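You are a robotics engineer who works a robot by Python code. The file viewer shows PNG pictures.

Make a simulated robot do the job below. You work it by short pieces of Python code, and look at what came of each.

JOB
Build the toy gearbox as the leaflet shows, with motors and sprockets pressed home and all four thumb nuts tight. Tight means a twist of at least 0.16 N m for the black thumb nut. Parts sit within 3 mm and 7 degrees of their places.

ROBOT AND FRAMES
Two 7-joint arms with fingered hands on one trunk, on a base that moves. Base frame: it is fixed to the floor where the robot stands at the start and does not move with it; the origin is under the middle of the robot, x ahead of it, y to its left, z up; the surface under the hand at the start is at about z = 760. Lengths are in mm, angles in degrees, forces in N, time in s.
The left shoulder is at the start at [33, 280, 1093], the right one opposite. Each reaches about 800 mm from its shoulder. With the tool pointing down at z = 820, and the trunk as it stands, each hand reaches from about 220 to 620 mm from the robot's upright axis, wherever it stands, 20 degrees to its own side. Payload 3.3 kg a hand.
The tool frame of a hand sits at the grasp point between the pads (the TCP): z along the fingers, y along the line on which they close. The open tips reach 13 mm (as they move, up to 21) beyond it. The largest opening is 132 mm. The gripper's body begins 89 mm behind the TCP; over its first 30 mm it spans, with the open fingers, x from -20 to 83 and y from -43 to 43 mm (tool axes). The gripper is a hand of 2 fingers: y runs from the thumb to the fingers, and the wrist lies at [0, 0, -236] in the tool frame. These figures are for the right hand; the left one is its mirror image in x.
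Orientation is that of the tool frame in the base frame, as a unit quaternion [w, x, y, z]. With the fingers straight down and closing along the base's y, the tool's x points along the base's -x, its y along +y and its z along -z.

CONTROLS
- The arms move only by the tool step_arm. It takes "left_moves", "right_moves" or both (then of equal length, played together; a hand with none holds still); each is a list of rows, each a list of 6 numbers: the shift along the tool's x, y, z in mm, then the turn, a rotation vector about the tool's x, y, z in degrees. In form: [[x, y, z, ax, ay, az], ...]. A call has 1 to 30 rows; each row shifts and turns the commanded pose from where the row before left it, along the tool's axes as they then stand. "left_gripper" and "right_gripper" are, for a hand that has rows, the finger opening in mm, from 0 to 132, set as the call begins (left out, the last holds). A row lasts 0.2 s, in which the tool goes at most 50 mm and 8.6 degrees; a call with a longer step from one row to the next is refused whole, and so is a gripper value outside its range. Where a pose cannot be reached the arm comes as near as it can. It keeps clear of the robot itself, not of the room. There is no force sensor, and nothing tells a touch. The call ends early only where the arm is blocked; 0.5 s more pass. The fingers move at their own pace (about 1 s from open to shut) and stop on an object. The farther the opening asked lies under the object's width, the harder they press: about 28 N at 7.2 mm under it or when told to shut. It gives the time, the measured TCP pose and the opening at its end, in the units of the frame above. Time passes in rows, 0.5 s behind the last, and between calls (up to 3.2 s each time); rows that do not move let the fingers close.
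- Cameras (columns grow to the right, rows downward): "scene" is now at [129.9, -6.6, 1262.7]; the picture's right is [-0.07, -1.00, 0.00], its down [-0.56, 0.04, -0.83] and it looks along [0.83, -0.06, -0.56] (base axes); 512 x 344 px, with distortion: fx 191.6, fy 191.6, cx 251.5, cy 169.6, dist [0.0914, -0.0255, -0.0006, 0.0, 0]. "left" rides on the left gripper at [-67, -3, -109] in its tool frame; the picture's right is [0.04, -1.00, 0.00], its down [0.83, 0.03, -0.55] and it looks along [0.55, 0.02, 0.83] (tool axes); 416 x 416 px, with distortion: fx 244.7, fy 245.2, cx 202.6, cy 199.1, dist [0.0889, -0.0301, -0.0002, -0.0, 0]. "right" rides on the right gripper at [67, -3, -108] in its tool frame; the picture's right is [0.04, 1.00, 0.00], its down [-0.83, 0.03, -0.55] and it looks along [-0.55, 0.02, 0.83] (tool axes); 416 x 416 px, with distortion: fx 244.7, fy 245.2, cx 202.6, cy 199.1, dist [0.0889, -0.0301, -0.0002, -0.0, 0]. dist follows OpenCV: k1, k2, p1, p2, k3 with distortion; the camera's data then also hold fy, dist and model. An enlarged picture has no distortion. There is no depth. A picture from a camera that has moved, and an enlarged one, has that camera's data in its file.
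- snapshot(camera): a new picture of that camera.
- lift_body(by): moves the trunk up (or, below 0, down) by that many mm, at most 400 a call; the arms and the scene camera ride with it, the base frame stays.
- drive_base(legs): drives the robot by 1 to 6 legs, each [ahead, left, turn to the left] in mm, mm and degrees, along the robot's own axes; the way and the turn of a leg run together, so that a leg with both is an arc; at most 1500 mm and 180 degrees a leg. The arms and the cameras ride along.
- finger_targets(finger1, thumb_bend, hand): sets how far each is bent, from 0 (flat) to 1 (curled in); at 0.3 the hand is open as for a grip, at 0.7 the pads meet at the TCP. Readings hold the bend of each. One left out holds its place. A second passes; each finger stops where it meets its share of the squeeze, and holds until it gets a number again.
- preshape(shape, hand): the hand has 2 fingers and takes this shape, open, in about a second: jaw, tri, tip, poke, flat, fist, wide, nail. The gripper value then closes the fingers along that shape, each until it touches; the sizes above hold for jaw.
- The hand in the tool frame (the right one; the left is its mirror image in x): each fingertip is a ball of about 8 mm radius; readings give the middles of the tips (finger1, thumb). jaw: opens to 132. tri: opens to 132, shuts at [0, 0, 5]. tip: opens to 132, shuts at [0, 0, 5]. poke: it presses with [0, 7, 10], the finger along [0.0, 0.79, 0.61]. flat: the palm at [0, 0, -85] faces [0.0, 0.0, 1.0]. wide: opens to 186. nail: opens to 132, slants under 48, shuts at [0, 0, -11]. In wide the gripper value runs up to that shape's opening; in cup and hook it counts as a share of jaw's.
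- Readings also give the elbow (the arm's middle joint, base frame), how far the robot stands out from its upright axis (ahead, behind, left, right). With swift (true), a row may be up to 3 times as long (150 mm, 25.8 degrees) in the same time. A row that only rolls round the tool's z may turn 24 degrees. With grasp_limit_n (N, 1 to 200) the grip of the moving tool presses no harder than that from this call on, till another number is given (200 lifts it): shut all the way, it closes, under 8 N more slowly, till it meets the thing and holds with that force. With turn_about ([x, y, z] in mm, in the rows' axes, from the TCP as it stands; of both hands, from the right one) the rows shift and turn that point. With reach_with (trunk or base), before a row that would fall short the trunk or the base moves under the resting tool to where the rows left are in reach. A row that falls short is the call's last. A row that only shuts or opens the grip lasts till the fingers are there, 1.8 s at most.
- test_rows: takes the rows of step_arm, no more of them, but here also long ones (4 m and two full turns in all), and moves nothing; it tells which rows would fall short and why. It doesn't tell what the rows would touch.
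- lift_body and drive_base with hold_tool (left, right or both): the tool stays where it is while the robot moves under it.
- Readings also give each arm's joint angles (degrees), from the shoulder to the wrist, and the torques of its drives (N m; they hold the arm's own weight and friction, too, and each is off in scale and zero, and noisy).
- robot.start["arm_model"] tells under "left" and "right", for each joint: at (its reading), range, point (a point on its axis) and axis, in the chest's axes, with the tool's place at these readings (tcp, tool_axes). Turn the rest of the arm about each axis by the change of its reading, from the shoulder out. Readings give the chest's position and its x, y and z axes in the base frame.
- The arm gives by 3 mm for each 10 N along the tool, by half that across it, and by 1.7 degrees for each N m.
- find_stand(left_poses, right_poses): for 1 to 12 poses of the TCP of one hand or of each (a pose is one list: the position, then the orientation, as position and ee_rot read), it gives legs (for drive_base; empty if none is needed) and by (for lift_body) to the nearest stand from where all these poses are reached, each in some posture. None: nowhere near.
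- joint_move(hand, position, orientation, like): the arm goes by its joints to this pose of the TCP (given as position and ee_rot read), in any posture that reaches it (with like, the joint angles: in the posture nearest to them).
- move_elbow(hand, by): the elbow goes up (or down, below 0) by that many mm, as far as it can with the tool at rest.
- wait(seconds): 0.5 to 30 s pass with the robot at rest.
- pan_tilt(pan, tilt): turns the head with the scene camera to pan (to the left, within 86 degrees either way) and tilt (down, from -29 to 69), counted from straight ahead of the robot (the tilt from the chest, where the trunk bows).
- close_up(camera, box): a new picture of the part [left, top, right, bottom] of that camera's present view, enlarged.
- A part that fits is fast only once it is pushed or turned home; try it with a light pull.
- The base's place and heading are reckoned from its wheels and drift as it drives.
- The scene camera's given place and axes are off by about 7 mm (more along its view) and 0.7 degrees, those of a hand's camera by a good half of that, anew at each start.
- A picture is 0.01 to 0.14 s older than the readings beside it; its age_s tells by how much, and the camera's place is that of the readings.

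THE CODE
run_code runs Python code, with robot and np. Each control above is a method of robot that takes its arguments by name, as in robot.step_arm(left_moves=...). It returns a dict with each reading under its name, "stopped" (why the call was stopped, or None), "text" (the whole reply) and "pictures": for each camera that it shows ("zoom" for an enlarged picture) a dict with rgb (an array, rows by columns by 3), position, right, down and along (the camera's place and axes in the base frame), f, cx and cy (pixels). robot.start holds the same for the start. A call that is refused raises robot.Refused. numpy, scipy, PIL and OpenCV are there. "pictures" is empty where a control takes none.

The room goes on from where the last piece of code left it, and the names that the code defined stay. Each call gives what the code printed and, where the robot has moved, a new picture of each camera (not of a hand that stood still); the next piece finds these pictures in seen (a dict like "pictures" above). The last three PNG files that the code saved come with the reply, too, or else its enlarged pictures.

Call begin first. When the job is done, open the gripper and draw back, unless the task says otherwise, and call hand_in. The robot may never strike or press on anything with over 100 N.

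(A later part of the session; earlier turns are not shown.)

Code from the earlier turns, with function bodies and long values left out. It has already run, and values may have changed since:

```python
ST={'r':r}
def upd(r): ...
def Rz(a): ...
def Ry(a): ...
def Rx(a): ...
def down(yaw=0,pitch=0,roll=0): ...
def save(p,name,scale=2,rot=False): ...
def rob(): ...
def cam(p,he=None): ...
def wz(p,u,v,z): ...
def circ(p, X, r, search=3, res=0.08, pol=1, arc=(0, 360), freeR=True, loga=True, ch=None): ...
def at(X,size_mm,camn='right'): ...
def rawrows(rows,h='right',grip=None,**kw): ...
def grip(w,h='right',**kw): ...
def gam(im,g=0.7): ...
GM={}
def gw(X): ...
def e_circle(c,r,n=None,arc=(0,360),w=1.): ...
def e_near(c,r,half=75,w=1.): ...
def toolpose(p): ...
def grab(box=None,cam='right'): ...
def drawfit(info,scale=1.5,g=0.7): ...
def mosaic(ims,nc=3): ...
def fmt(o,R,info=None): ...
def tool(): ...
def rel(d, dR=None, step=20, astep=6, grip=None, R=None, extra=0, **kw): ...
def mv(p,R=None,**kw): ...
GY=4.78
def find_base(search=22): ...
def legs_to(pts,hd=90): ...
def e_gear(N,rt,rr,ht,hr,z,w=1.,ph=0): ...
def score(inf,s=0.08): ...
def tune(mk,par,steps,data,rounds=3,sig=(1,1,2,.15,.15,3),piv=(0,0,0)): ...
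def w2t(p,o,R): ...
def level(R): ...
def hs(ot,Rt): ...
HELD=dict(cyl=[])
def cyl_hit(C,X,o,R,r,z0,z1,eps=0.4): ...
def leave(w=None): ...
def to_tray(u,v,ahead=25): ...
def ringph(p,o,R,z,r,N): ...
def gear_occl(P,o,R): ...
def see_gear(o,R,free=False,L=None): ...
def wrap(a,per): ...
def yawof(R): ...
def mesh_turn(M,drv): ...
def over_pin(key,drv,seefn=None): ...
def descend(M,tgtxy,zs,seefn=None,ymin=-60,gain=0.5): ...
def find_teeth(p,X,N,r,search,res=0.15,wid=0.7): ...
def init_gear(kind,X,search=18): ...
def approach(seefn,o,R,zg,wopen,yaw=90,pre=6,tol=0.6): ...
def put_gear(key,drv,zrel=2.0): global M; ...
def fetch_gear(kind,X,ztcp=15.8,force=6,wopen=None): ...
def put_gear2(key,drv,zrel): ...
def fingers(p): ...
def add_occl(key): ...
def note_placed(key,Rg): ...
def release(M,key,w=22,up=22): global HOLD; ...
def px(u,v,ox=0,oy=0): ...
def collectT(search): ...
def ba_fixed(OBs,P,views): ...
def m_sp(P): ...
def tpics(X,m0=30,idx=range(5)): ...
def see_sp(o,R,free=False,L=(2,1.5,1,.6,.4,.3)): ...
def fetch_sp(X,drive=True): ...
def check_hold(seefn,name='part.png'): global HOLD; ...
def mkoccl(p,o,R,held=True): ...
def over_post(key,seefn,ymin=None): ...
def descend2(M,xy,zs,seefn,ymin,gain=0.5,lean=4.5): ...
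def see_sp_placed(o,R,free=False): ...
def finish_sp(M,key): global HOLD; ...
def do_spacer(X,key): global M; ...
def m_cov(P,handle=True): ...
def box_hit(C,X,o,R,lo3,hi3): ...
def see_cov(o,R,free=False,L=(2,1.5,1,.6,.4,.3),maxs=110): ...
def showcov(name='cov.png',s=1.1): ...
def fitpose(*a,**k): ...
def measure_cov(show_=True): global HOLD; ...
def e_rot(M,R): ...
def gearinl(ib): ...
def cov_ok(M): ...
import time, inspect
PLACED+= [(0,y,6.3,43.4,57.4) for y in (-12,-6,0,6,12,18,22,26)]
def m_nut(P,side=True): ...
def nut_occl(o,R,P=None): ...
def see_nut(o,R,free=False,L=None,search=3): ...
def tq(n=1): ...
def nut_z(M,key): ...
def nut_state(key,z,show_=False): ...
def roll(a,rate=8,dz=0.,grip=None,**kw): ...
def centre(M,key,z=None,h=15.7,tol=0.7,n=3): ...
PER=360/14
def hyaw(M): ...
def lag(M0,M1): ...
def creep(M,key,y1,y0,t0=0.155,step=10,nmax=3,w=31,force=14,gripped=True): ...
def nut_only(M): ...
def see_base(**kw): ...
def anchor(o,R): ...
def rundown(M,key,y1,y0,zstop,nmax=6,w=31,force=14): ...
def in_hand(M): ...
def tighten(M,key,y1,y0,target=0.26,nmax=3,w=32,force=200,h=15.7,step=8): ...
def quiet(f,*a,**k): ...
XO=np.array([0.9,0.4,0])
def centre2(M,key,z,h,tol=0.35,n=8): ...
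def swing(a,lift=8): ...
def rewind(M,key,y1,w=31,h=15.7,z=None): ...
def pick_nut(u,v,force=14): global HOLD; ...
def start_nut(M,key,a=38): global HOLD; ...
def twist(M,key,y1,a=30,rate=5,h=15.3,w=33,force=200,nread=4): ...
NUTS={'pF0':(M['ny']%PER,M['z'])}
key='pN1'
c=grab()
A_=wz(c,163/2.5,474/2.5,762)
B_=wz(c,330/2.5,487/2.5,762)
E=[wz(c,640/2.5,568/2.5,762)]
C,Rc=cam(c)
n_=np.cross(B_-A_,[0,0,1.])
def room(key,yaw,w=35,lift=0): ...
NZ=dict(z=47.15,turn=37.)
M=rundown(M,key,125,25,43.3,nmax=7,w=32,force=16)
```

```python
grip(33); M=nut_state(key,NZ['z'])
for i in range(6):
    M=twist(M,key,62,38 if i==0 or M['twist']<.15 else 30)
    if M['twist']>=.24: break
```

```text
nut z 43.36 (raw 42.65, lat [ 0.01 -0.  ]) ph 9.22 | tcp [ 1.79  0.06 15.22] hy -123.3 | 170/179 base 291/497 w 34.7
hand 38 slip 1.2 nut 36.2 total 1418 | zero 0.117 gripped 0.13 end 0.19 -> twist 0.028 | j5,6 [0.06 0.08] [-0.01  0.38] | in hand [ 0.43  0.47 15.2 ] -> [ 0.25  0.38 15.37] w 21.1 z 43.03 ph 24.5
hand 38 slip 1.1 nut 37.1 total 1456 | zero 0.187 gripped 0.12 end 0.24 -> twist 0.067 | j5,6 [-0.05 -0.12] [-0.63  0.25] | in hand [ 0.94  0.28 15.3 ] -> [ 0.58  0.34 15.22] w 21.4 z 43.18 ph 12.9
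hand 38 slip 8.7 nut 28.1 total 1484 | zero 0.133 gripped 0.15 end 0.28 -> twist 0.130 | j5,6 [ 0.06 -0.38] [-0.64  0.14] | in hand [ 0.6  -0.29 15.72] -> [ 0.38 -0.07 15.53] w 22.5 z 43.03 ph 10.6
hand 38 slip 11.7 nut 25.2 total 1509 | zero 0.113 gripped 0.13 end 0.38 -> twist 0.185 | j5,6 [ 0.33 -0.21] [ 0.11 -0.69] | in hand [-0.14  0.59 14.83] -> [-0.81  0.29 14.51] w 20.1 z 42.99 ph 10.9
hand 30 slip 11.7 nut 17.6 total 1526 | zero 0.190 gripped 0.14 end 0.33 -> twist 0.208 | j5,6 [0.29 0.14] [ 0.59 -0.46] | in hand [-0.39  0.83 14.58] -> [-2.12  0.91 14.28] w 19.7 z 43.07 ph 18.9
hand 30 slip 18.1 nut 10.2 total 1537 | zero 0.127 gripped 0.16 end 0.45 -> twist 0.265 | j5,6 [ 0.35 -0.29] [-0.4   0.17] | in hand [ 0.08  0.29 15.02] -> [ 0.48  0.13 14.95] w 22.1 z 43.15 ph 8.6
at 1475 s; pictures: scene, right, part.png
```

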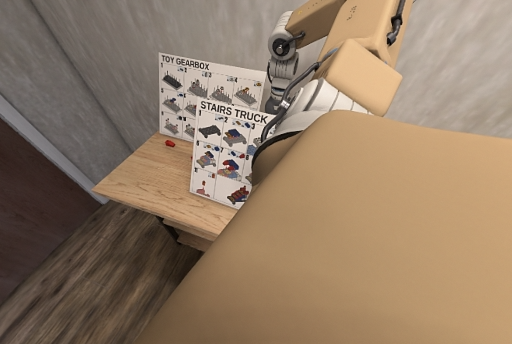

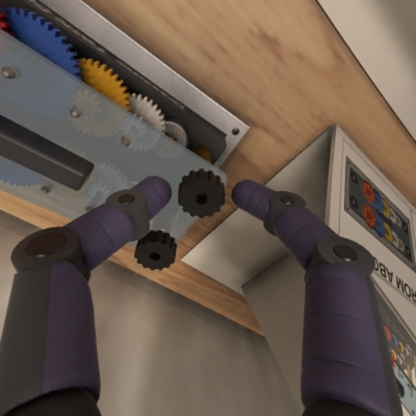

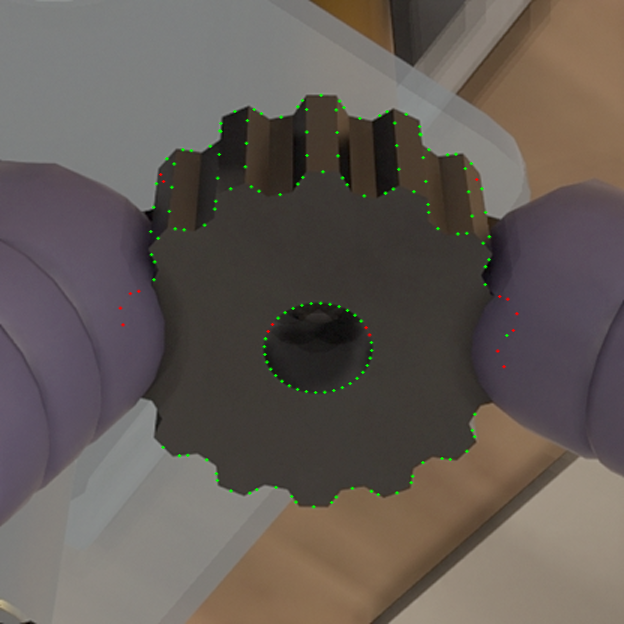

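```python
NUTS['pN1']=(M['ny']%PER,M['z']); PLACED.append((-25,84,12.5,47,57))
def goto_nut(M,key,yaw):
    rel([0,0,20],step=8)
    tgt=M['ob']+M['Rb']@[GM[key][0],GM[key][1],80]
    mv(tgt,down(90+GY)); roll(90-yaw,10); M=nut_state(key,43.1); M=centre2(M,key,43.1,27,tol=1,n=2); return M
M=goto_nut(M,'pF1',138); key='pF1'; NZ=dict(z=43.15,turn=1506.)
for i in range(3):
    M=twist(M,key,138,26)
    if M['twist']>=.24 and M['turned']<14: break
```

```text
nut z 43.27 (raw 42.30, lat [-0.01 -0.01]) ph 21.09 | tcp [-2.14  0.6  37.57] hy -41.9 | 165/175 base 404/544 w 32.1
hand 26 slip 13.8 nut 11.2 total 1517 | zero 0.113 gripped 0.13 end 0.33 -> twist 0.185 | j5,6 [0.23 0.05] [ 0.42 -0.34] | in hand [-0.46  0.61 14.86] -> [ 0.48  0.83 15.09] w 21.1 z 43.19 ph 9.9
hand 26 slip 14.9 nut 10.5 total 1528 | zero 0.147 gripped 0.07 end 0.37 -> twist 0.165 | j5,6 [-0.03 -0.16] [0.7  0.37] | in hand [ 0.36  0.77 15.77] -> [-1.91  0.82 15.65] w 20.4 z 43.24 ph 25.2
hand 26 slip 16.4 nut 8.2 total 1536 | zero 0.153 gripped 0.13 end 0.49 -> twist 0.260 | j5,6 [0.38 0.27] [-0.14 -0.41] | in hand [-0.25  0.34 15.25] -> [ 0.66  0.42 15.28] w 21.8 z 43.23 ph 16.9
at 1512 s; pictures: scene, right, part.png
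```

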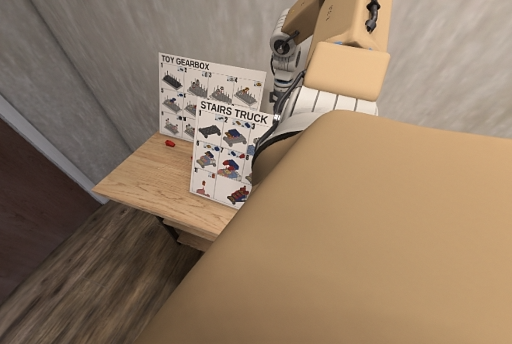

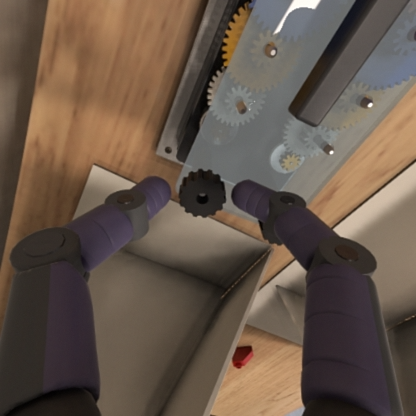

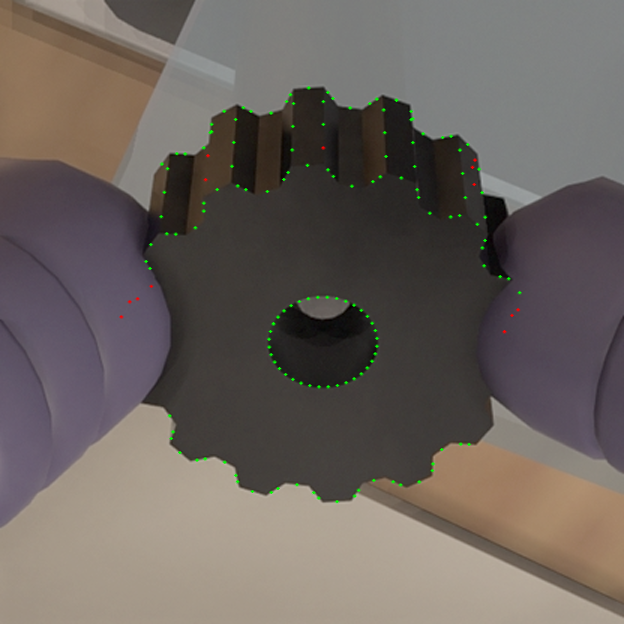

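```python
NUTS['pF1']=(M['ny']%PER,M['z'])
rel([0,0,25],step=8); mv(gw([15,50,90]),down(90+GY)); leave(33)
legs_to([(142,782)]); o,R=find_base(); c,o,R,inf=see_base(o=o,R=R); print(fmt(o,R,inf)); anchor(o,R)
key='pN0'; YM=-110
mv(gw([-25,-84,82]),down(55+GY)); M=nut_state(key,43.0); M=centre2(M,key,43.0,27,tol=1,n=2)
NZ=dict(z=43.0,turn=1523.)
for i in range(3):
    M=twist(M,key,55,26)
    if M['twist']>=.22 and NZ['turn']>=1536: break
```

```text
rob (array([139.63, 783.53]), np.float64(89.9213728194798))
o [819.96 894.69 787.71] yaw 4.73 tilt(x,y) 0.10 -0.01 n 364/668 rms 0.080 sd [0.08 0.08 0.17 0.04 0.06 0.03]
anchor shift [-0.54  0.99 -1.39] -0.05
nut z 42.97 (raw 42.19, lat [-0.09  0.06]) ph 15.46 | tcp [ 0.34  0.89 38.38] hy -125.0 | 164/175 base 633/1134 w 34.4
hand 26 slip 15.5 nut 9.2 total 1532 | zero 0.140 gripped 0.19 end 0.45 -> twist 0.270 | j5,6 [0.01 0.03] [ 0.66 -0.57] | in hand [ 0.55  0.89 15.64] -> [-1.95  0.95 15.56] w 21.4 z 43.08 ph 6.3
hand 26 slip 12.9 nut 12.9 total 1545 | zero 0.167 gripped 0.13 end 0.24 -> twist 0.063 | j5,6 [-0.04 -0.29] [ 0.42 -0.55] | in hand [ 0.11  0.81 15.59] -> [-2.01  0.84 15.6 ] w 21.8 z 42.84 ph 19.1
hand 26 slip -1.7 nut 26.4 total 1571 | zero 0.113 gripped 0.11 end 0.39 -> twist 0.283 | j5,6 [-0.03  0.05] [0.31 0.01] | in hand [ 0.66  1.1  14.7 ] -> [ 0.54  1.06 15.06] w 22.1 z 42.93 ph 18.4
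at 1548 s; pictures: scene, right, left, part.png
```

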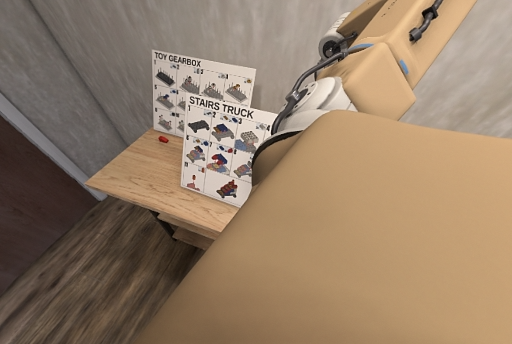

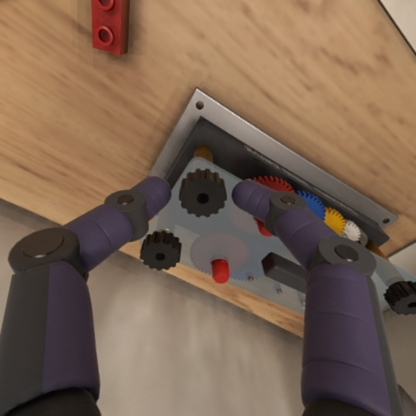

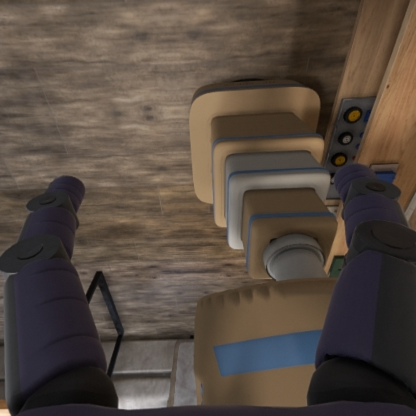

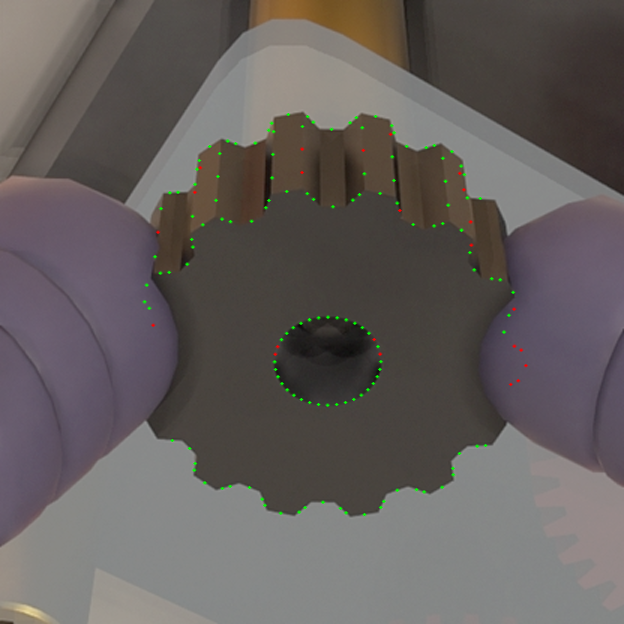

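```python
NUTS['pN0']=(M['ny']%PER,M['z']); print(NUTS)
rel([0,0,25],step=8); leave(50)
c=to_tray(738,203)
print(rob()); save(gam(c['rgb']),'c.png',2)
```

```text
{'pF0': (22.83220350479619, np.float64(42.97678889668143)), 'pN1': (8.614830304233186, np.float64(43.14559535663436)), 'pF1': (16.946467567209176, np.float64(43.22545186009751)), 'pN0': (18.371691690102026, np.float64(42.93498780344294))}
rob (array([ 61.69, 177.2 ]), np.float64(90.36748480634598))
right p [735.41 195.67 900.56] yaw,pitch,roll [90.07 -0.11  0.05] w 48.5 j [31.0, 135.6, -84.9, 101.8, -38.2, 29.7, -16.8] elb [ 570.  115. 1322.] t 1557.3
(array([ 61.69, 177.2 ]), np.float64(90.36748480634598))
at 1557 s; pictures: scene, right, left, c.png
```

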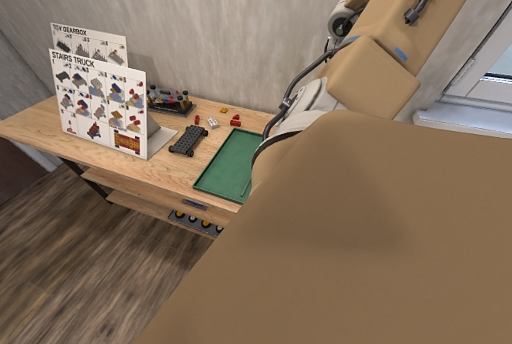

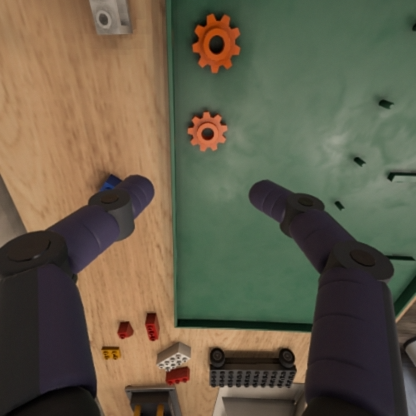

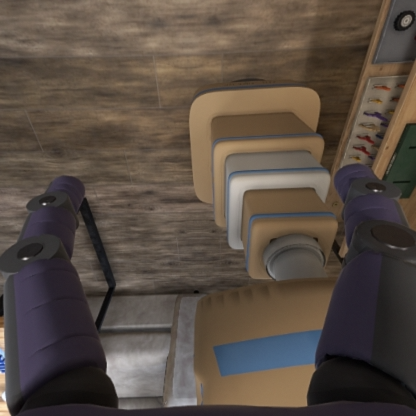

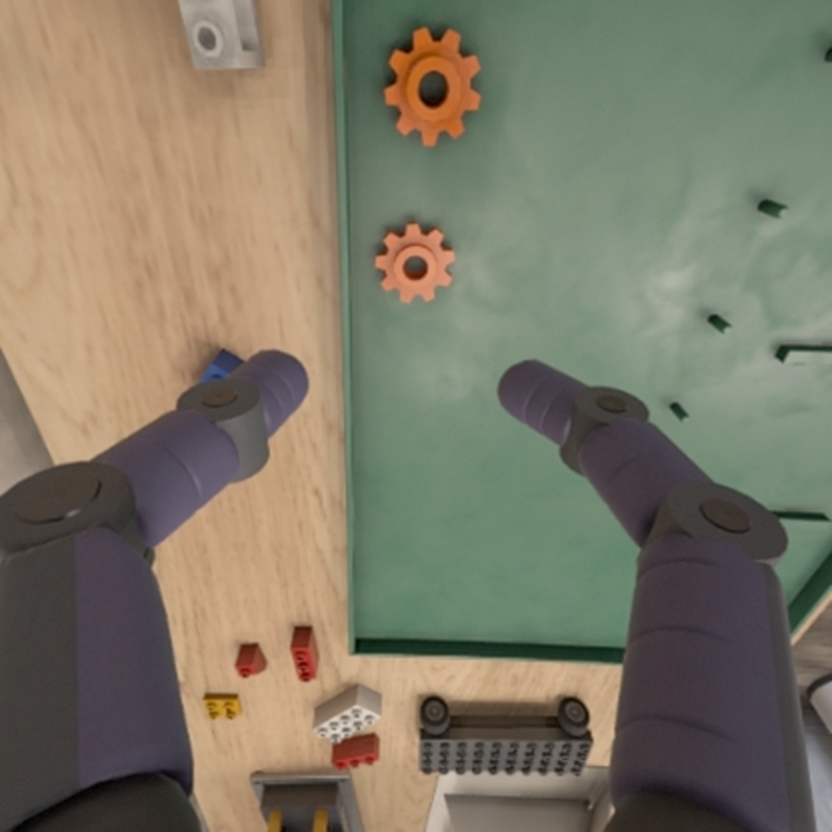

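```python
X=wz(c,207.5,133.5,775.3); p=at(X,55); X,rr,q=circ(p,X,6.15,4,pol=0); print(X,rr,q); KV=[p]; KX=[X]
X2=wz(c,216.5,44,775.3); p2=at(X2,55); X2,rr,q=circ(p2,X2,6.15,4,pol=0); print(X2,rr,q)
for d,yaw in (([0,0,55],90),([0,-60,45],90),([-70,0,40],0),([0,0,40],0)):
    mv(X+d,down(yaw)); p=at(X-[0,0,5],52); KV.append(p); Xc,rr,q=circ(p,X,6.15,4,pol=0); KX.append(Xc); print(Xc,rr,q)
save(mosaic([gam(p['rgb'],.8) for p in KV[1:]],2),'kv.png',1.5)
```

```text
[729.47 204.21 775.3 ] 6.221000485777964 1.0
[726.41 134.27 775.3 ] 6.203244753533073 0.8888888888888888
[730.53 203.89 775.3 ] 6.236514371339009 1.0
[730.   204.81 775.3 ] 6.2427556749824795 1.0
[731.05 204.63 775.3 ] 6.232077778947675 1.0
[730.99 202.7  775.3 ] 6.275175629123988 1.0
at 1564 s; pictures: scene, right, kv.png
```

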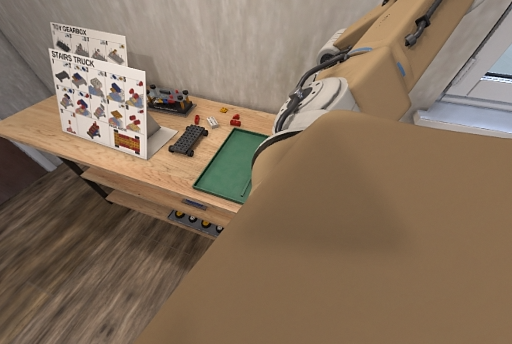

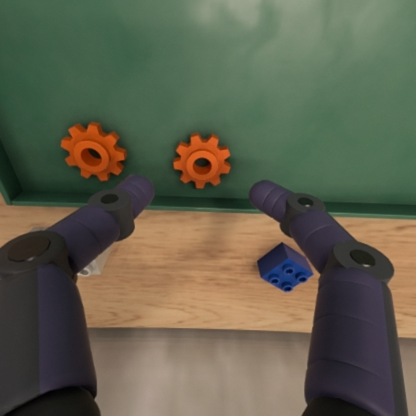

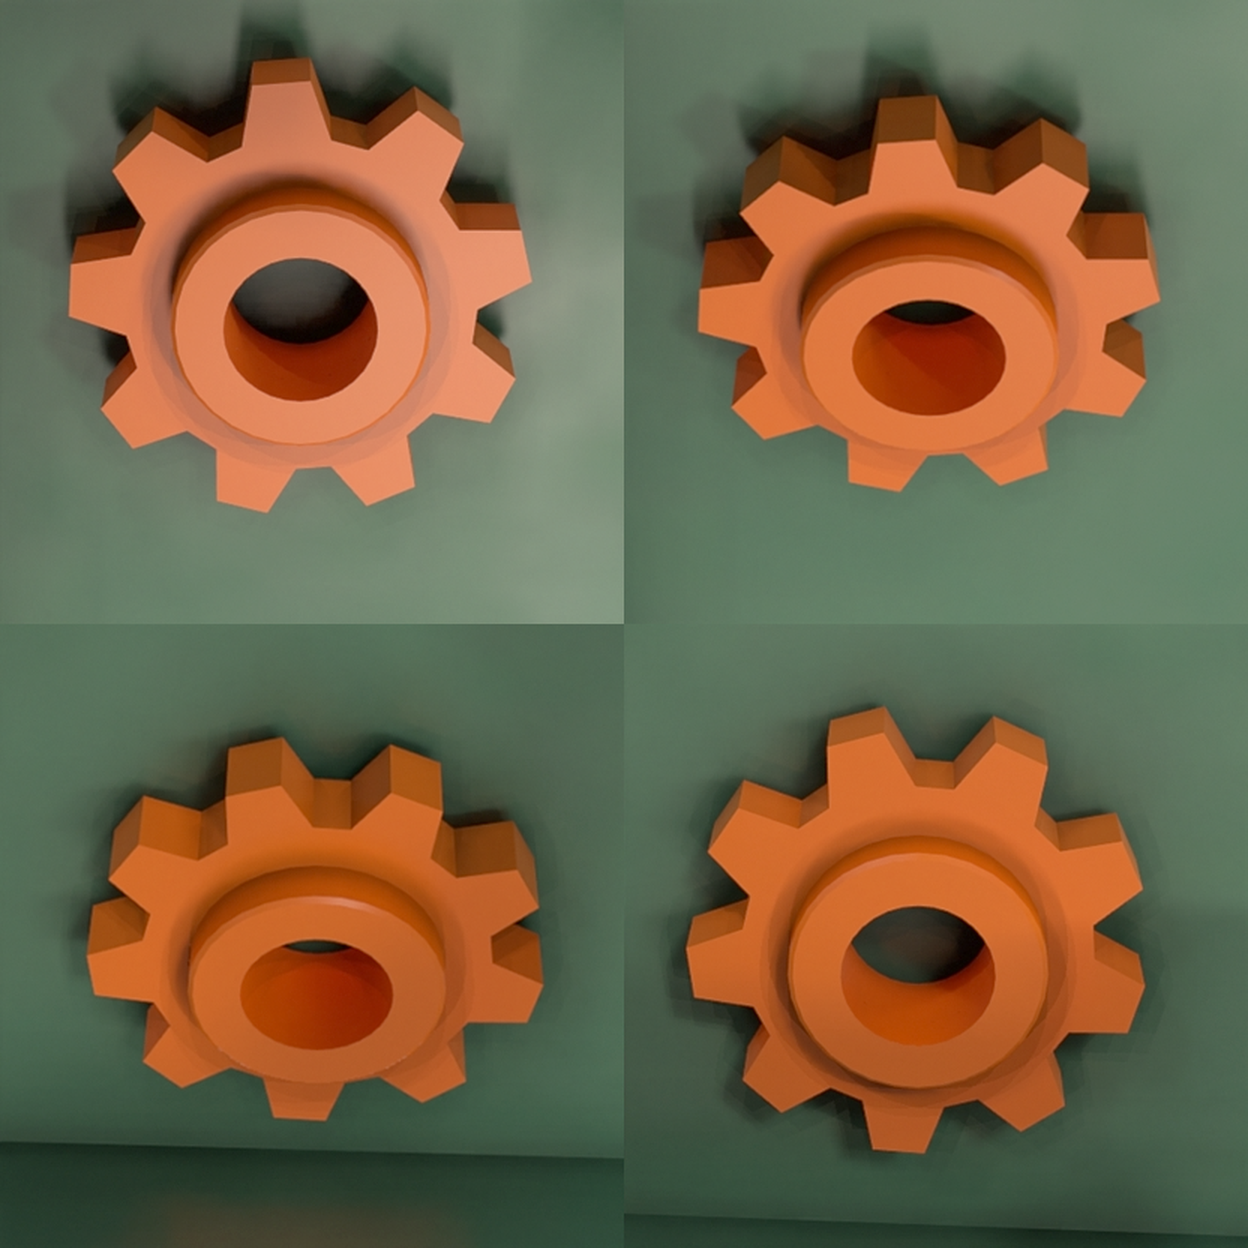

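```python
def m_spr(P,low=True):
    M=[e_gear(9,P['rt'],P['rr'],P['ht'],P['hr'],P['z1']),e_circle([0,0,12],P['rb'],44),e_near([0,0,12],P['rh'],-80)]
    if low:
        pts=[];tt=[]
        for i in range(9):
            for s in (1,-1):
                for f in (.25,.5,.75): pts.append(Rz(40*i)@[P['rt'],s*P['ht'],P['z0']+f*(P['z1']-P['z0'])]); tt.append([0,0,1.])
        M+=[('pts',np.array(pts),np.array(tt),.7),e_gear(9,P['rt'],P['rr'],P['ht'],P['hr'],P['z0'],w=.8),e_near([0,0,P['zb']],P['rb'],-35)]
    return M
def spr_occl(o,R,P=None):
    P=P or SPR
    def f(C,X):
        c=(C-o)@R; x=(X-o)@R; d=c-x; r_=np.linalg.norm(x[:,:2],axis=1); rad=x[:,:2]/(r_[:,None]+1e-9)
        dn=d[:,:2]/np.linalg.norm(d[:,:2],axis=1)[:,None]
        return ((x[:,2]<P['z1']-.3)&(r_>12)&((rad*dn).sum(1)<0.35))|((r_>12)&cyl_hit(C,X,o,R,10.7,P['z1'],12))
    return f
SPR=dict(rt=18.9,rr=14.2,ht=2.3,hr=3.5,rb=6.23,rh=10.4,z1=8.,z0=2.,zb=0.)
data=[]
for p,Xc in zip(KV,KX):
    o=Xc-[0,0,12]; a=ringph(p,o,np.eye(3),8,17,9)
    o1,R1,inf=fitpose([p],m_spr(SPR,False),o,Rz(a),sig=(1,1,.01,.05,.05,5),piv=(0,0,12),L=(1.2,.8,.6,.4,.3),gmin=.8)
    print(a,o1,yawof(R1),inf['inl'],inf['n']); data.append([[p],o1,R1])
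SPR=tune(lambda P:m_spr(P,False),SPR,dict(z1=.2,rt=.1,rr=.1,ht=.1,hr=.1,rb=.03,rh=.08),data,sig=(1,1,.05,.1,.1,3),piv=(0,0,12))
for k,idx,rng in (('z0',4,np.arange(0,4.1,.25)),('zb',5,np.arange(-1,2.1,.25))):
    out=[]
    for v in rng:
        P=dict(SPR); P[k]=v; s=[]
        for d in data:
            o1,R1,inf=fitpose(d[0],m_spr(P),d[1],d[2],sig=(1,1,.05,.05,.05,3),piv=(0,0,12),L=(.3,),occl=spr_occl(d[1],d[2],P),gmin=.5); s.append(inf['mask'][inf['ids']==idx].mean())
        out.append((float(v),round(float(np.mean(s)),2)))
    print(k,out); SPR[k]=max(out,key=lambda t:t[1])[0]
print(SPR)
```

```text
-2.9963804231337163 [729.44 204.27 763.3 ] -3.02781508280871 128 146
-3.1355574103931505 [730.52 203.93 763.3 ] -3.1992323427346556 129 146
-2.9480557063924473 [729.97 204.73 763.3 ] -2.9553216962992157 114 146
-4.002300064535574 [731.02 204.63 763.3 ] -3.1021594394631946 110 146
-2.993032838447388 [730.89 202.66 763.3 ] -3.041041116851809 121 146
{'rt': 19.1, 'rr': 14.6, 'ht': 2.3, 'hr': 3.5, 'rb': 6.245, 'rh': 10.16, 'z1': 8.0, 'z0': 2.0, 'zb': 0.0} 0.873
z0 [(0.0, 0.2), (0.25, 0.26), (0.5, 0.25), (0.75, 0.2), (1.0, 0.2), (1.25, 0.28), (1.5, 0.41), (1.75, 0.72), (2.0, 0.76), (2.25, 0.51), (2.5, 0.33), (2.75, 0.24), (3.0, 0.2), (3.25, 0.18), (3.5, 0.17), (3.75, 0.23), (4.0, 0.18)]
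zb [(-1.0, 0.24), (-0.75, 0.23), (-0.5, 0.17), (-0.25, 0.07), (0.0, 0.03), (0.25, 0.57), (0.5, 0.97), (0.75, 0.89), (1.0, 0.26), (1.25, 0.04), (1.5, 0.14), (1.75, 0.26), (2.0, 0.23)]
{'rt': 19.1, 'rr': 14.6, 'ht': 2.3, 'hr': 3.5, 'rb': 6.245, 'rh': 10.16, 'z1': 8.0, 'z0': 2.0, 'zb': 0.5}
at 1564 s; pictures: none, as the robot has not moved
```

```python
SPRM=m_spr(SPR)
rel([0,0,25],step=10)
r=upd(robot.preshape(shape='nail',hand='right')); print(r['right_shape'],r['right_grip_width'],r['right_fingertips'],r['right_bend'])
ims=[]
for w in (56,48,38,28):
    r=grip(w); print(w,r['right_grip_width'],r['right_fingertips'],r['right_bend']); ims.append(gam(grab([100,110,310,320])['rgb'],.7))
save(mosaic(ims,2),'nail.png',1.4)
```

```text
nail 126.0 [[0.3, 73.3, 4.6], [0.1, -74.1, 5.1]] [0.31, 0.32]
56 56.6 [[0.1, 35.3, -5.9], [0.1, -36.7, -4.7]] [0.56, 0.4]
48 47.4 [[-0.5, 30.1, -10.4], [0.1, -31.9, -10.5]] [0.6, 0.4]
38 38.3 [[0.7, 27.2, -10.8], [0.1, -27.1, -11.2]] [0.63, 0.47]
28 27.5 [[-0.6, 20.3, -12.0], [0.2, -23.3, -11.5]] [0.68, 0.5]
at 1571 s; pictures: scene, right, nail.png
```

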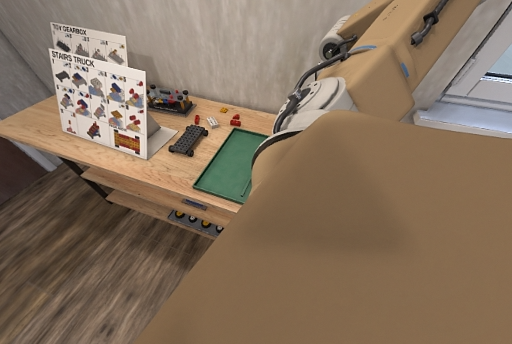

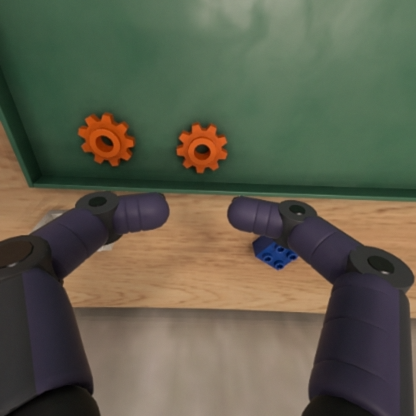

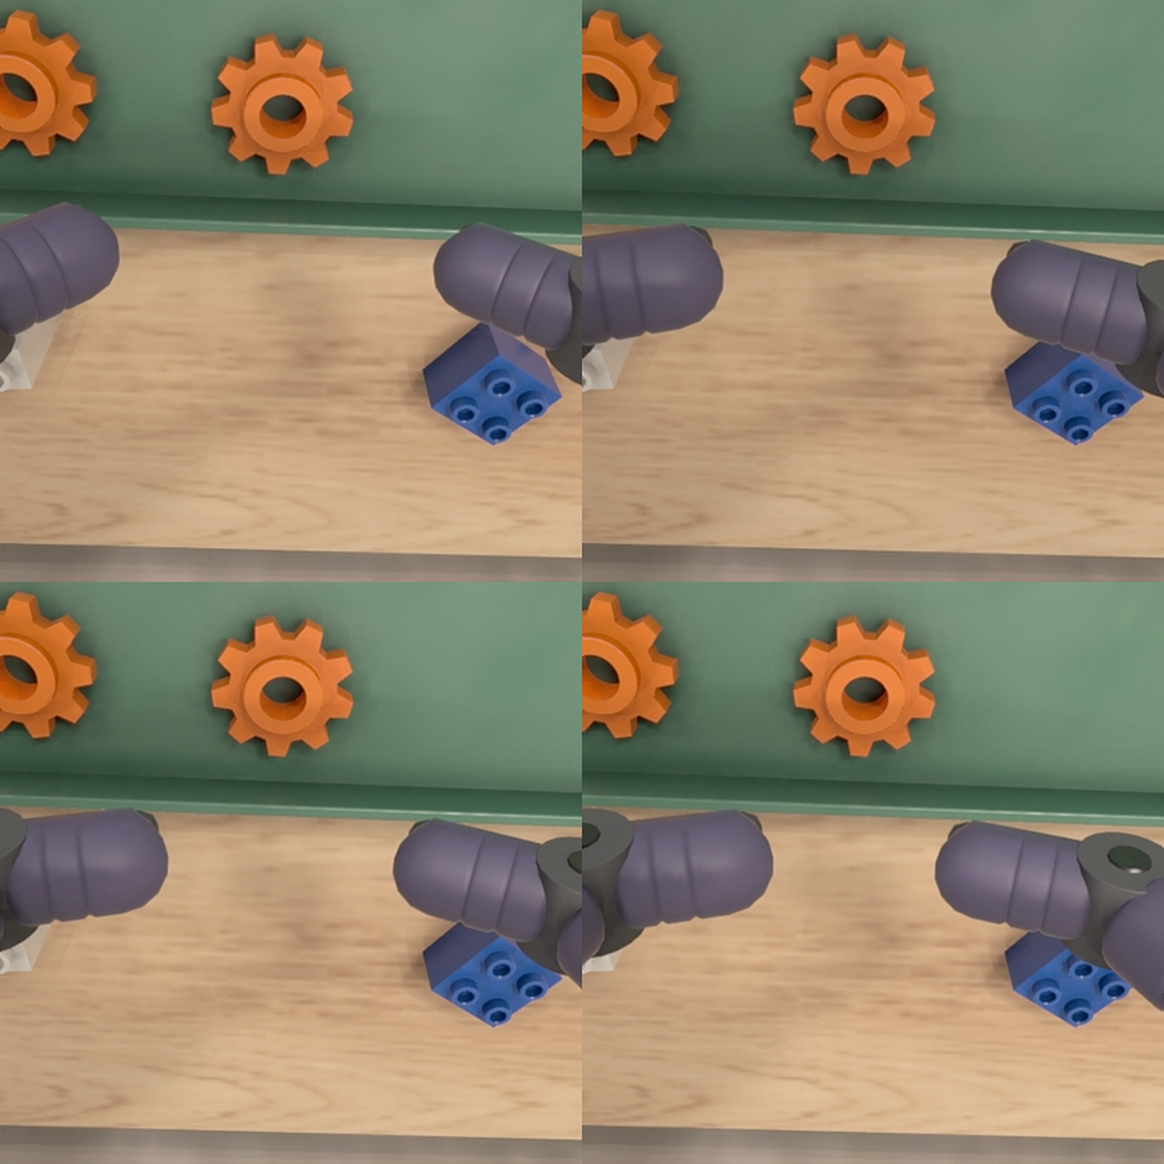

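```python
r=upd(robot.preshape(shape='jaw',hand='right')); r=grip(48); print(r['right_shape'],r['right_grip_width'],r['right_fingertips'])
def see_spr(o,R,free=False,L=None,search=3):
    p=at(o+R@[0,0,7],50); piv=np.array([0,0,8.]); t=4 if free else .12
    top=o+R@[0,0,12]; Xo,rr,q=circ(p,top,6.24,search,pol=0,res=0.08)
    cands=([o+Xo-top] if q>0.5 else [])+[o]
    best=None; C,_=cam(p); vd=(top-C)/np.linalg.norm(top-C)
    tilts=[(0,0)]+([(2.5,0),(-2.5,0),(0,2.5),(0,-2.5),(5,0),(-5,0),(0,5),(0,-5),(4,4),(4,-4),(-4,4),(-4,-4),(9,0),(-9,0),(0,9),(0,-9)] if free else [])
    for oc in cands:
      for tx,ty in tilts:
        for dd in ((0,) if (tx,ty)!=(0,0) else (0,2,-2,4,-4)):
            Rs=Rx(tx)@Ry(ty)@R; os_=oc+R@[0,0,12]-Rs@[0,0,12]+dd*vd
            Rs=Rs@Rz(ringph(p,os_,Rs,8,17,9))
            o1,R1,inf=fitpose([p],SPRM,os_,Rs,sig=(1.5,1.5,2.5,t,t,3),piv=piv,L=(.8,.6,.45,.35,.3),occl=spr_occl(os_,Rs),gmin=.4); sc=score(inf)/inf['n']
            if best is None or sc>best[0]: best=(sc,o1,R1,inf)
            if best[0]>0.56: break
        if best[0]>0.56: break
      if best[0]>0.56: break
    sc,o1,R1,inf=best
    o1,R1,inf=fitpose([p],SPRM,o1,R1,sig=(1.5,1.5,2.5,t,t,3),piv=piv,L=(.35,.3),occl=spr_occl(o1,R1),gmin=.4); inf['sc']=sc
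    return p,o1,R1,inf
HOLD=None; HELD['cyl']=[(19,2,8),(10.5,0,12)]
p,o,R,inf=see_spr(KX[-1]-[0,0,12],np.eye(3)); print(fmt(o,R,inf),inf['sc'])
yw=(yawof(R)+10+10)%20-10; print('yaw',yw)
def spr_to(o,R,h,n=4,tol=.5,yaw=None):
    for i in range(n+1):
        p,o,R,inf=see_spr(o,R); tp,tR=toolpose(p); e=o-tR@XO+[0,0,h]-tp; print('  err',e,inf['inl'],inf['n'],tq(1)[[1,3]]); assert inf['inl']>.65*inf['n']
        if (np.linalg.norm(e[:2])<tol and abs(e[2])<.5) or i==n: break
        rel(e*(1 if i==0 else .7),None if yaw is None or i else down(yaw)@tR.T,R=tR,step=6)
    return o,R,inf
o,R,inf=spr_to(o,R,30,2,yaw=yw)
o,R,inf=spr_to(o,R,16.5)
print(o); save(drawfit(inf,1.5)[0],'part.png',1)
```

```text
jaw 47.6 [[1.0, 32.0, 4.7], [0.3, -32.6, 4.4]]
o [730.53 203.05 763.7 ] yaw -3.06 tilt(x,y) 0.00 0.01 n 174/191 rms 0.040 sd [0.18 0.03 0.41 0.12 0.11 0.16] 0.7842323912617423
yaw 6.941679189220331
  err [  2.28  -0.22 -47.82] 175 191 [ 7.75 -0.53]
  err [-0.31 -0.15 -0.15] 178 193 [ 7.45 -0.4 ]
  err [ -0.28  -0.14 -13.71] 179 193 [ 7.45 -0.4 ]
  err [0.06 0.16 0.63] 185 193 [8.08 0.29]
  err [0.05 0.29 0.32] 184 193 [ 7.99 -0.25]
[730.22 204.88 763.74]
at 1578 s; pictures: scene, right, part.png
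```

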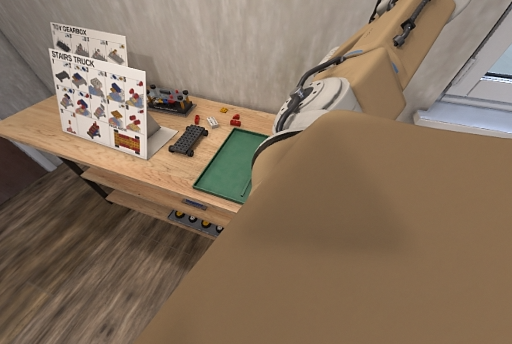

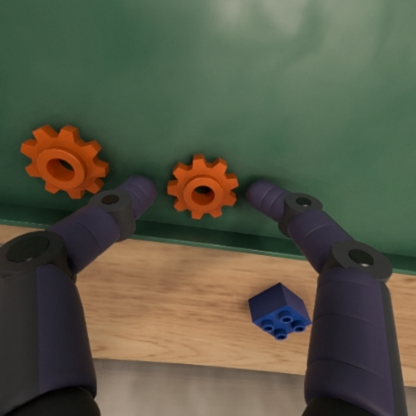

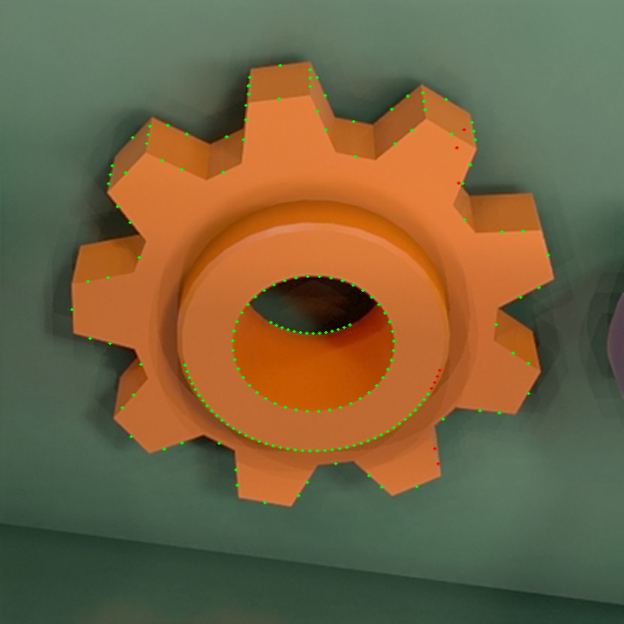

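```python
for i in range(6):
    p,o,R,inf=see_spr(o,R); tp,tR=toolpose(p); e=o-tR@XO-tp; h0=-e[2]
    rel([.4*e[0],.4*e[1],-1.0],step=2); p,o,R,inf=see_spr(o,R); tp,tR=toolpose(p); h=tp[2]-o[2]
    t=tq(3); print(i,'h',round(h,2),(o-tp)@tR,t,ST['r']['right_fingertips'])
    if (h0-h<0.35 and h<15) or h<12.2: break
```

```text
0 h 15.49 [ 0.82  0.25 15.49] [-2.47  7.25  3.26 -0.13 -0.04 -0.14  0.13] [[1.0, 32.0, 4.7], [0.3, -32.6, 4.4]]
1 h 14.96 [ 0.79 -0.39 14.96] [-2.76  7.1   2.64 -0.15 -0.09 -0.22  0.14] [[1.0, 32.0, 4.7], [0.3, -32.6, 4.4]]
2 h 14.82 [ 0.83  0.16 14.82] [-2.64  6.93  2.89  0.04 -0.01 -0.28  0.13] [[1.0, 32.0, 4.7], [0.3, -32.6, 4.4]]
at 1582 s; pictures: scene, 9037_zoom.png, 9041_zoom.png, 9044_zoom.png
```

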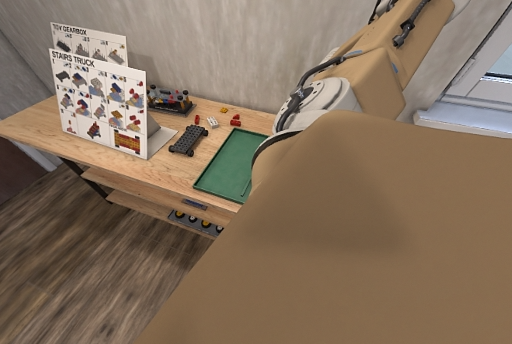

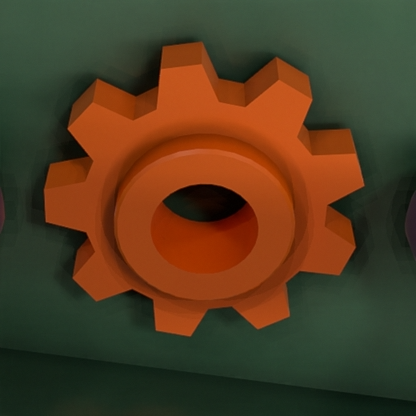

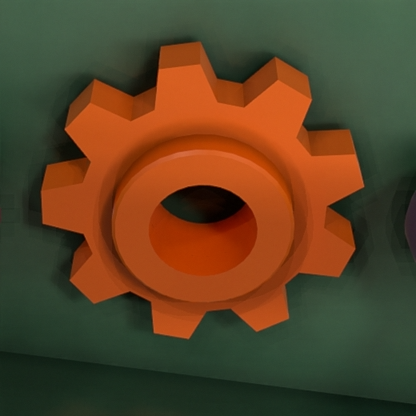

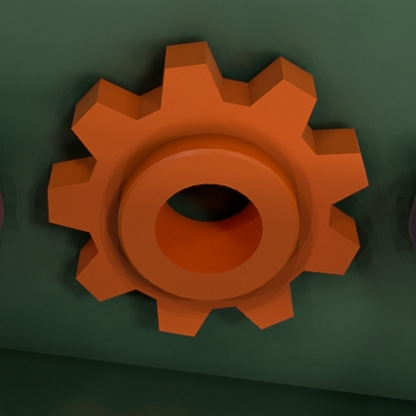

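```python
rel([0,0,-.5],step=2)
r=rawrows([[0]*6],'right',0,grasp_limit_n=5); print(r['right_grip_width'],r['right_fingertips'],tq(2))
p,o,R,inf=see_spr(o,R,True); HOLD=w2t(p,o,R); print(hs(*HOLD),inf['inl'],inf['n'])
p=at(o+[0,0,8],70); save(gam(p['rgb'],.7),'c.png',2)
```

```text
40.3 [[-0.1, 28.7, 5.2], [0.2, -26.6, 3.8]] [-3.57  5.18  2.9   0.65 -0.12 -0.14  0.14]
in tool [ 1.07  3.06 14.76] lean(x,y) -0.07 -0.11 180 191
at 1584 s; pictures: scene, right, c.png
```

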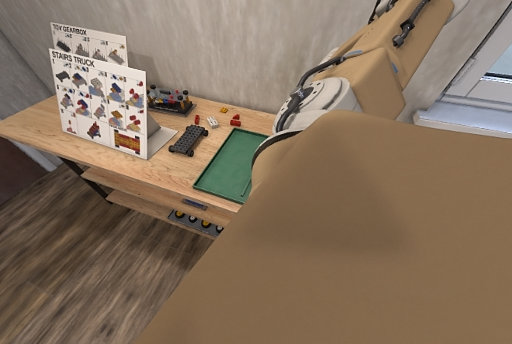

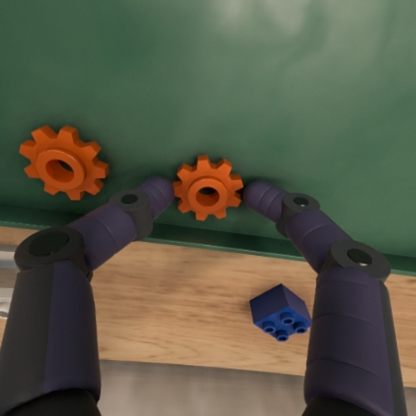

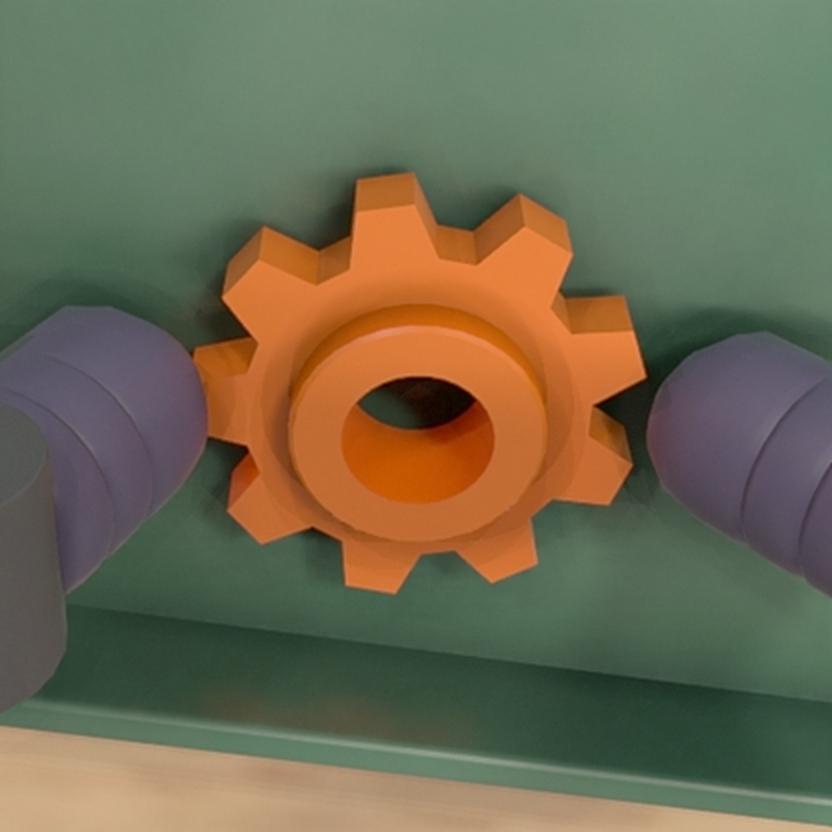

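```python
for i in range(3):
    rel([0,0,.7],step=2,extra=2); t=tq(2); r=ST['r']
    p,o,R,inf=see_spr(o,R,True); HOLD=w2t(p,o,R); print(hs(*HOLD),inf['inl'],inf['n'],r['right_grip_width'],r['right_fingertips'],t,o)
    if t[1]>6.9: break
p=at(o+[0,0,8],70); save(gam(p['rgb'],.7),'c.png',2)
```

```text
in tool [ 1.04  5.27 14.42] lean(x,y) 0.02 0.10 174 189 33.3 [[-0.1, 29.1, 4.9], [0.3, -18.5, 4.6]] [-2.46  6.99  2.75  0.72 -0.12  0.06  0.08] [729.2  208.65 764.04]
at 1585 s; pictures: scene, right, c.png
```

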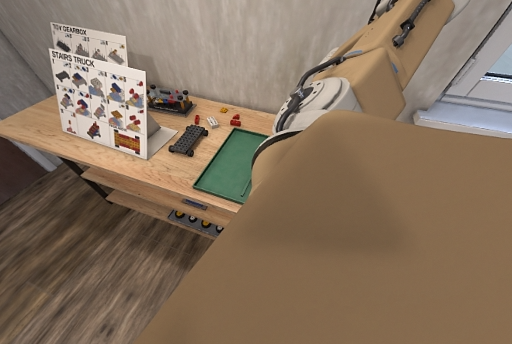

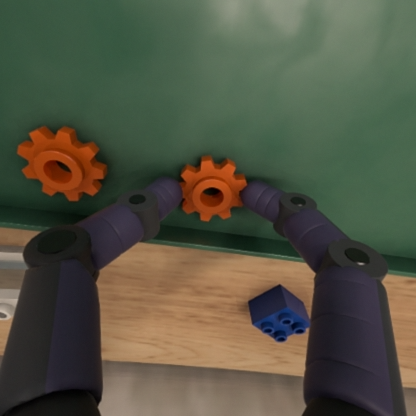

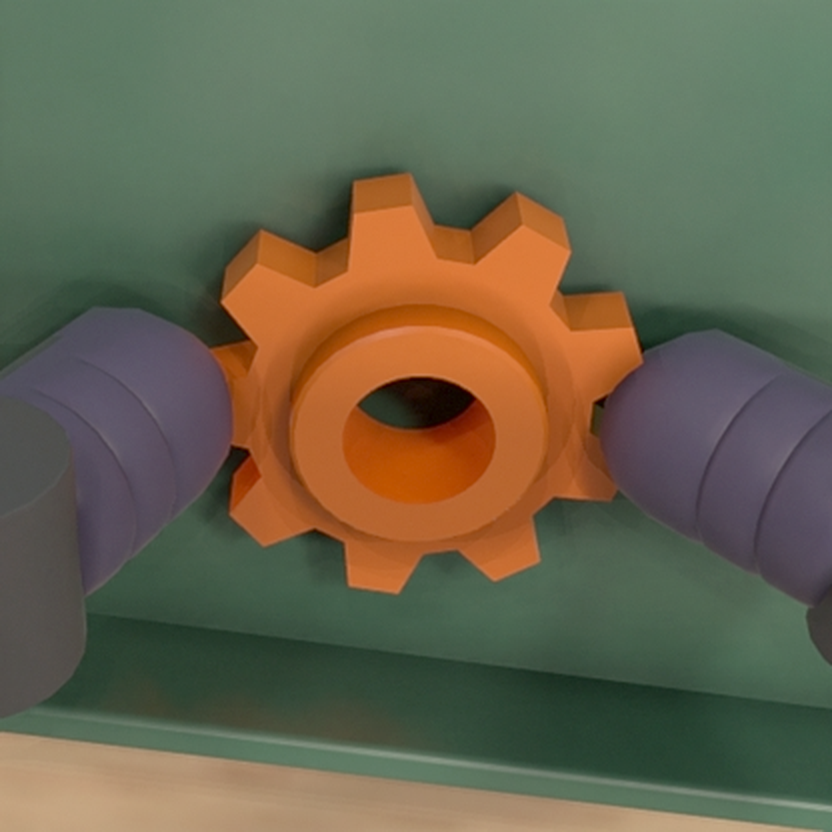

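```python
rel([0,0,3.5],step=2)
for i in range(5):
    check_hold(see_spr,'part.png' if i==4 else None); print('   ',ST['r']['clock'],ST['r']['right_fingertips']); 
    if HOLD[0][2]>17: break
    upd(robot.wait(seconds=4))
```

```text
in tool [ 1.06  5.2  14.96] lean(x,y) -0.01 0.51 171/187 32.9
    1586.1 [[0.4, 28.0, 4.7], [0.3, -18.5, 4.6]]
  in tool [ 1.07  5.19 14.96] lean(x,y) -0.05 0.60 172/187 32.9
    1590.1 [[0.4, 28.0, 4.7], [0.3, -18.5, 4.6]]
  in tool [ 1.09  4.82 14.99] lean(x,y) -0.05 -1.12 173/185 32.8
    1594.1 [[-0.2, 28.3, 4.2], [0.2, -20.1, 4.2]]
  in tool [ 1.04  4.79 15.05] lean(x,y) -0.05 -1.09 176/186 32.8
    1598.1 [[-0.2, 28.3, 4.2], [0.2, -20.1, 4.2]]
  in tool [ 1.05  4.81 15.02] lean(x,y) -0.04 -1.12 176/186 32.8
    1602.1 [[-0.2, 28.3, 4.2], [0.2, -20.1, 4.2]]
at 1606 s; pictures: scene, part.png
```

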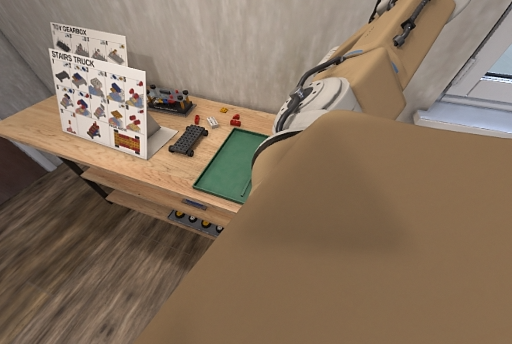

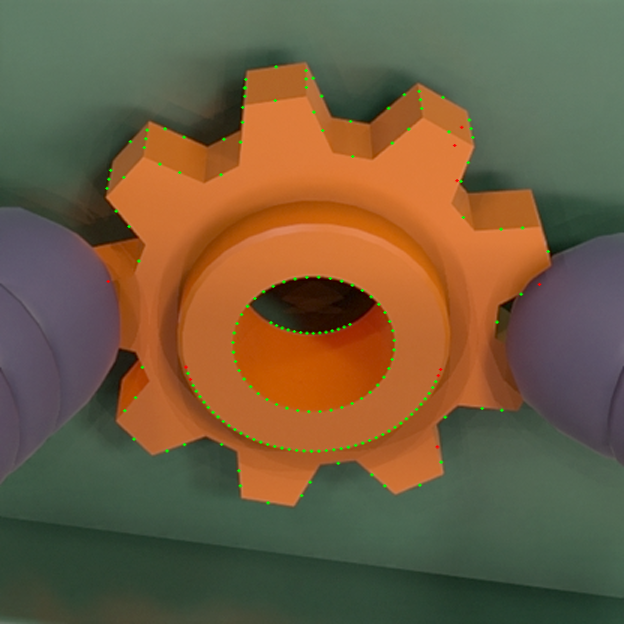

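```python
rel([0,0,8],step=4); o,R=check_hold(see_spr,None); print(o)
assert HOLD[0][2]<15.6
rel([0,0,10],step=5); rel([-60,40,0],step=15); o,R=check_hold(see_spr,None); print(o)
assert HOLD[0][2]<15.8
tp,tR=tool(); mv(tp,down(90),astep=8); o,R=check_hold(see_spr); print(o,ST['r']['clock'])
```

```text
in tool [ 1.1   5.22 15.07] lean(x,y) -0.06 -0.10 169/184 32.4
[731.07 208.08 774.48]
  in tool [ 1.05  5.45 15.4 ] lean(x,y) 0.13 0.04 167/184 32.3
[669.34 248.13 781.67]
  in tool [ 0.78  5.   15.92] lean(x,y) 0.35 -1.52 173/179 32.4
[664.75 243.09 782.7 ] 1611.5
at 1612 s; pictures: scene, right, part.png
```

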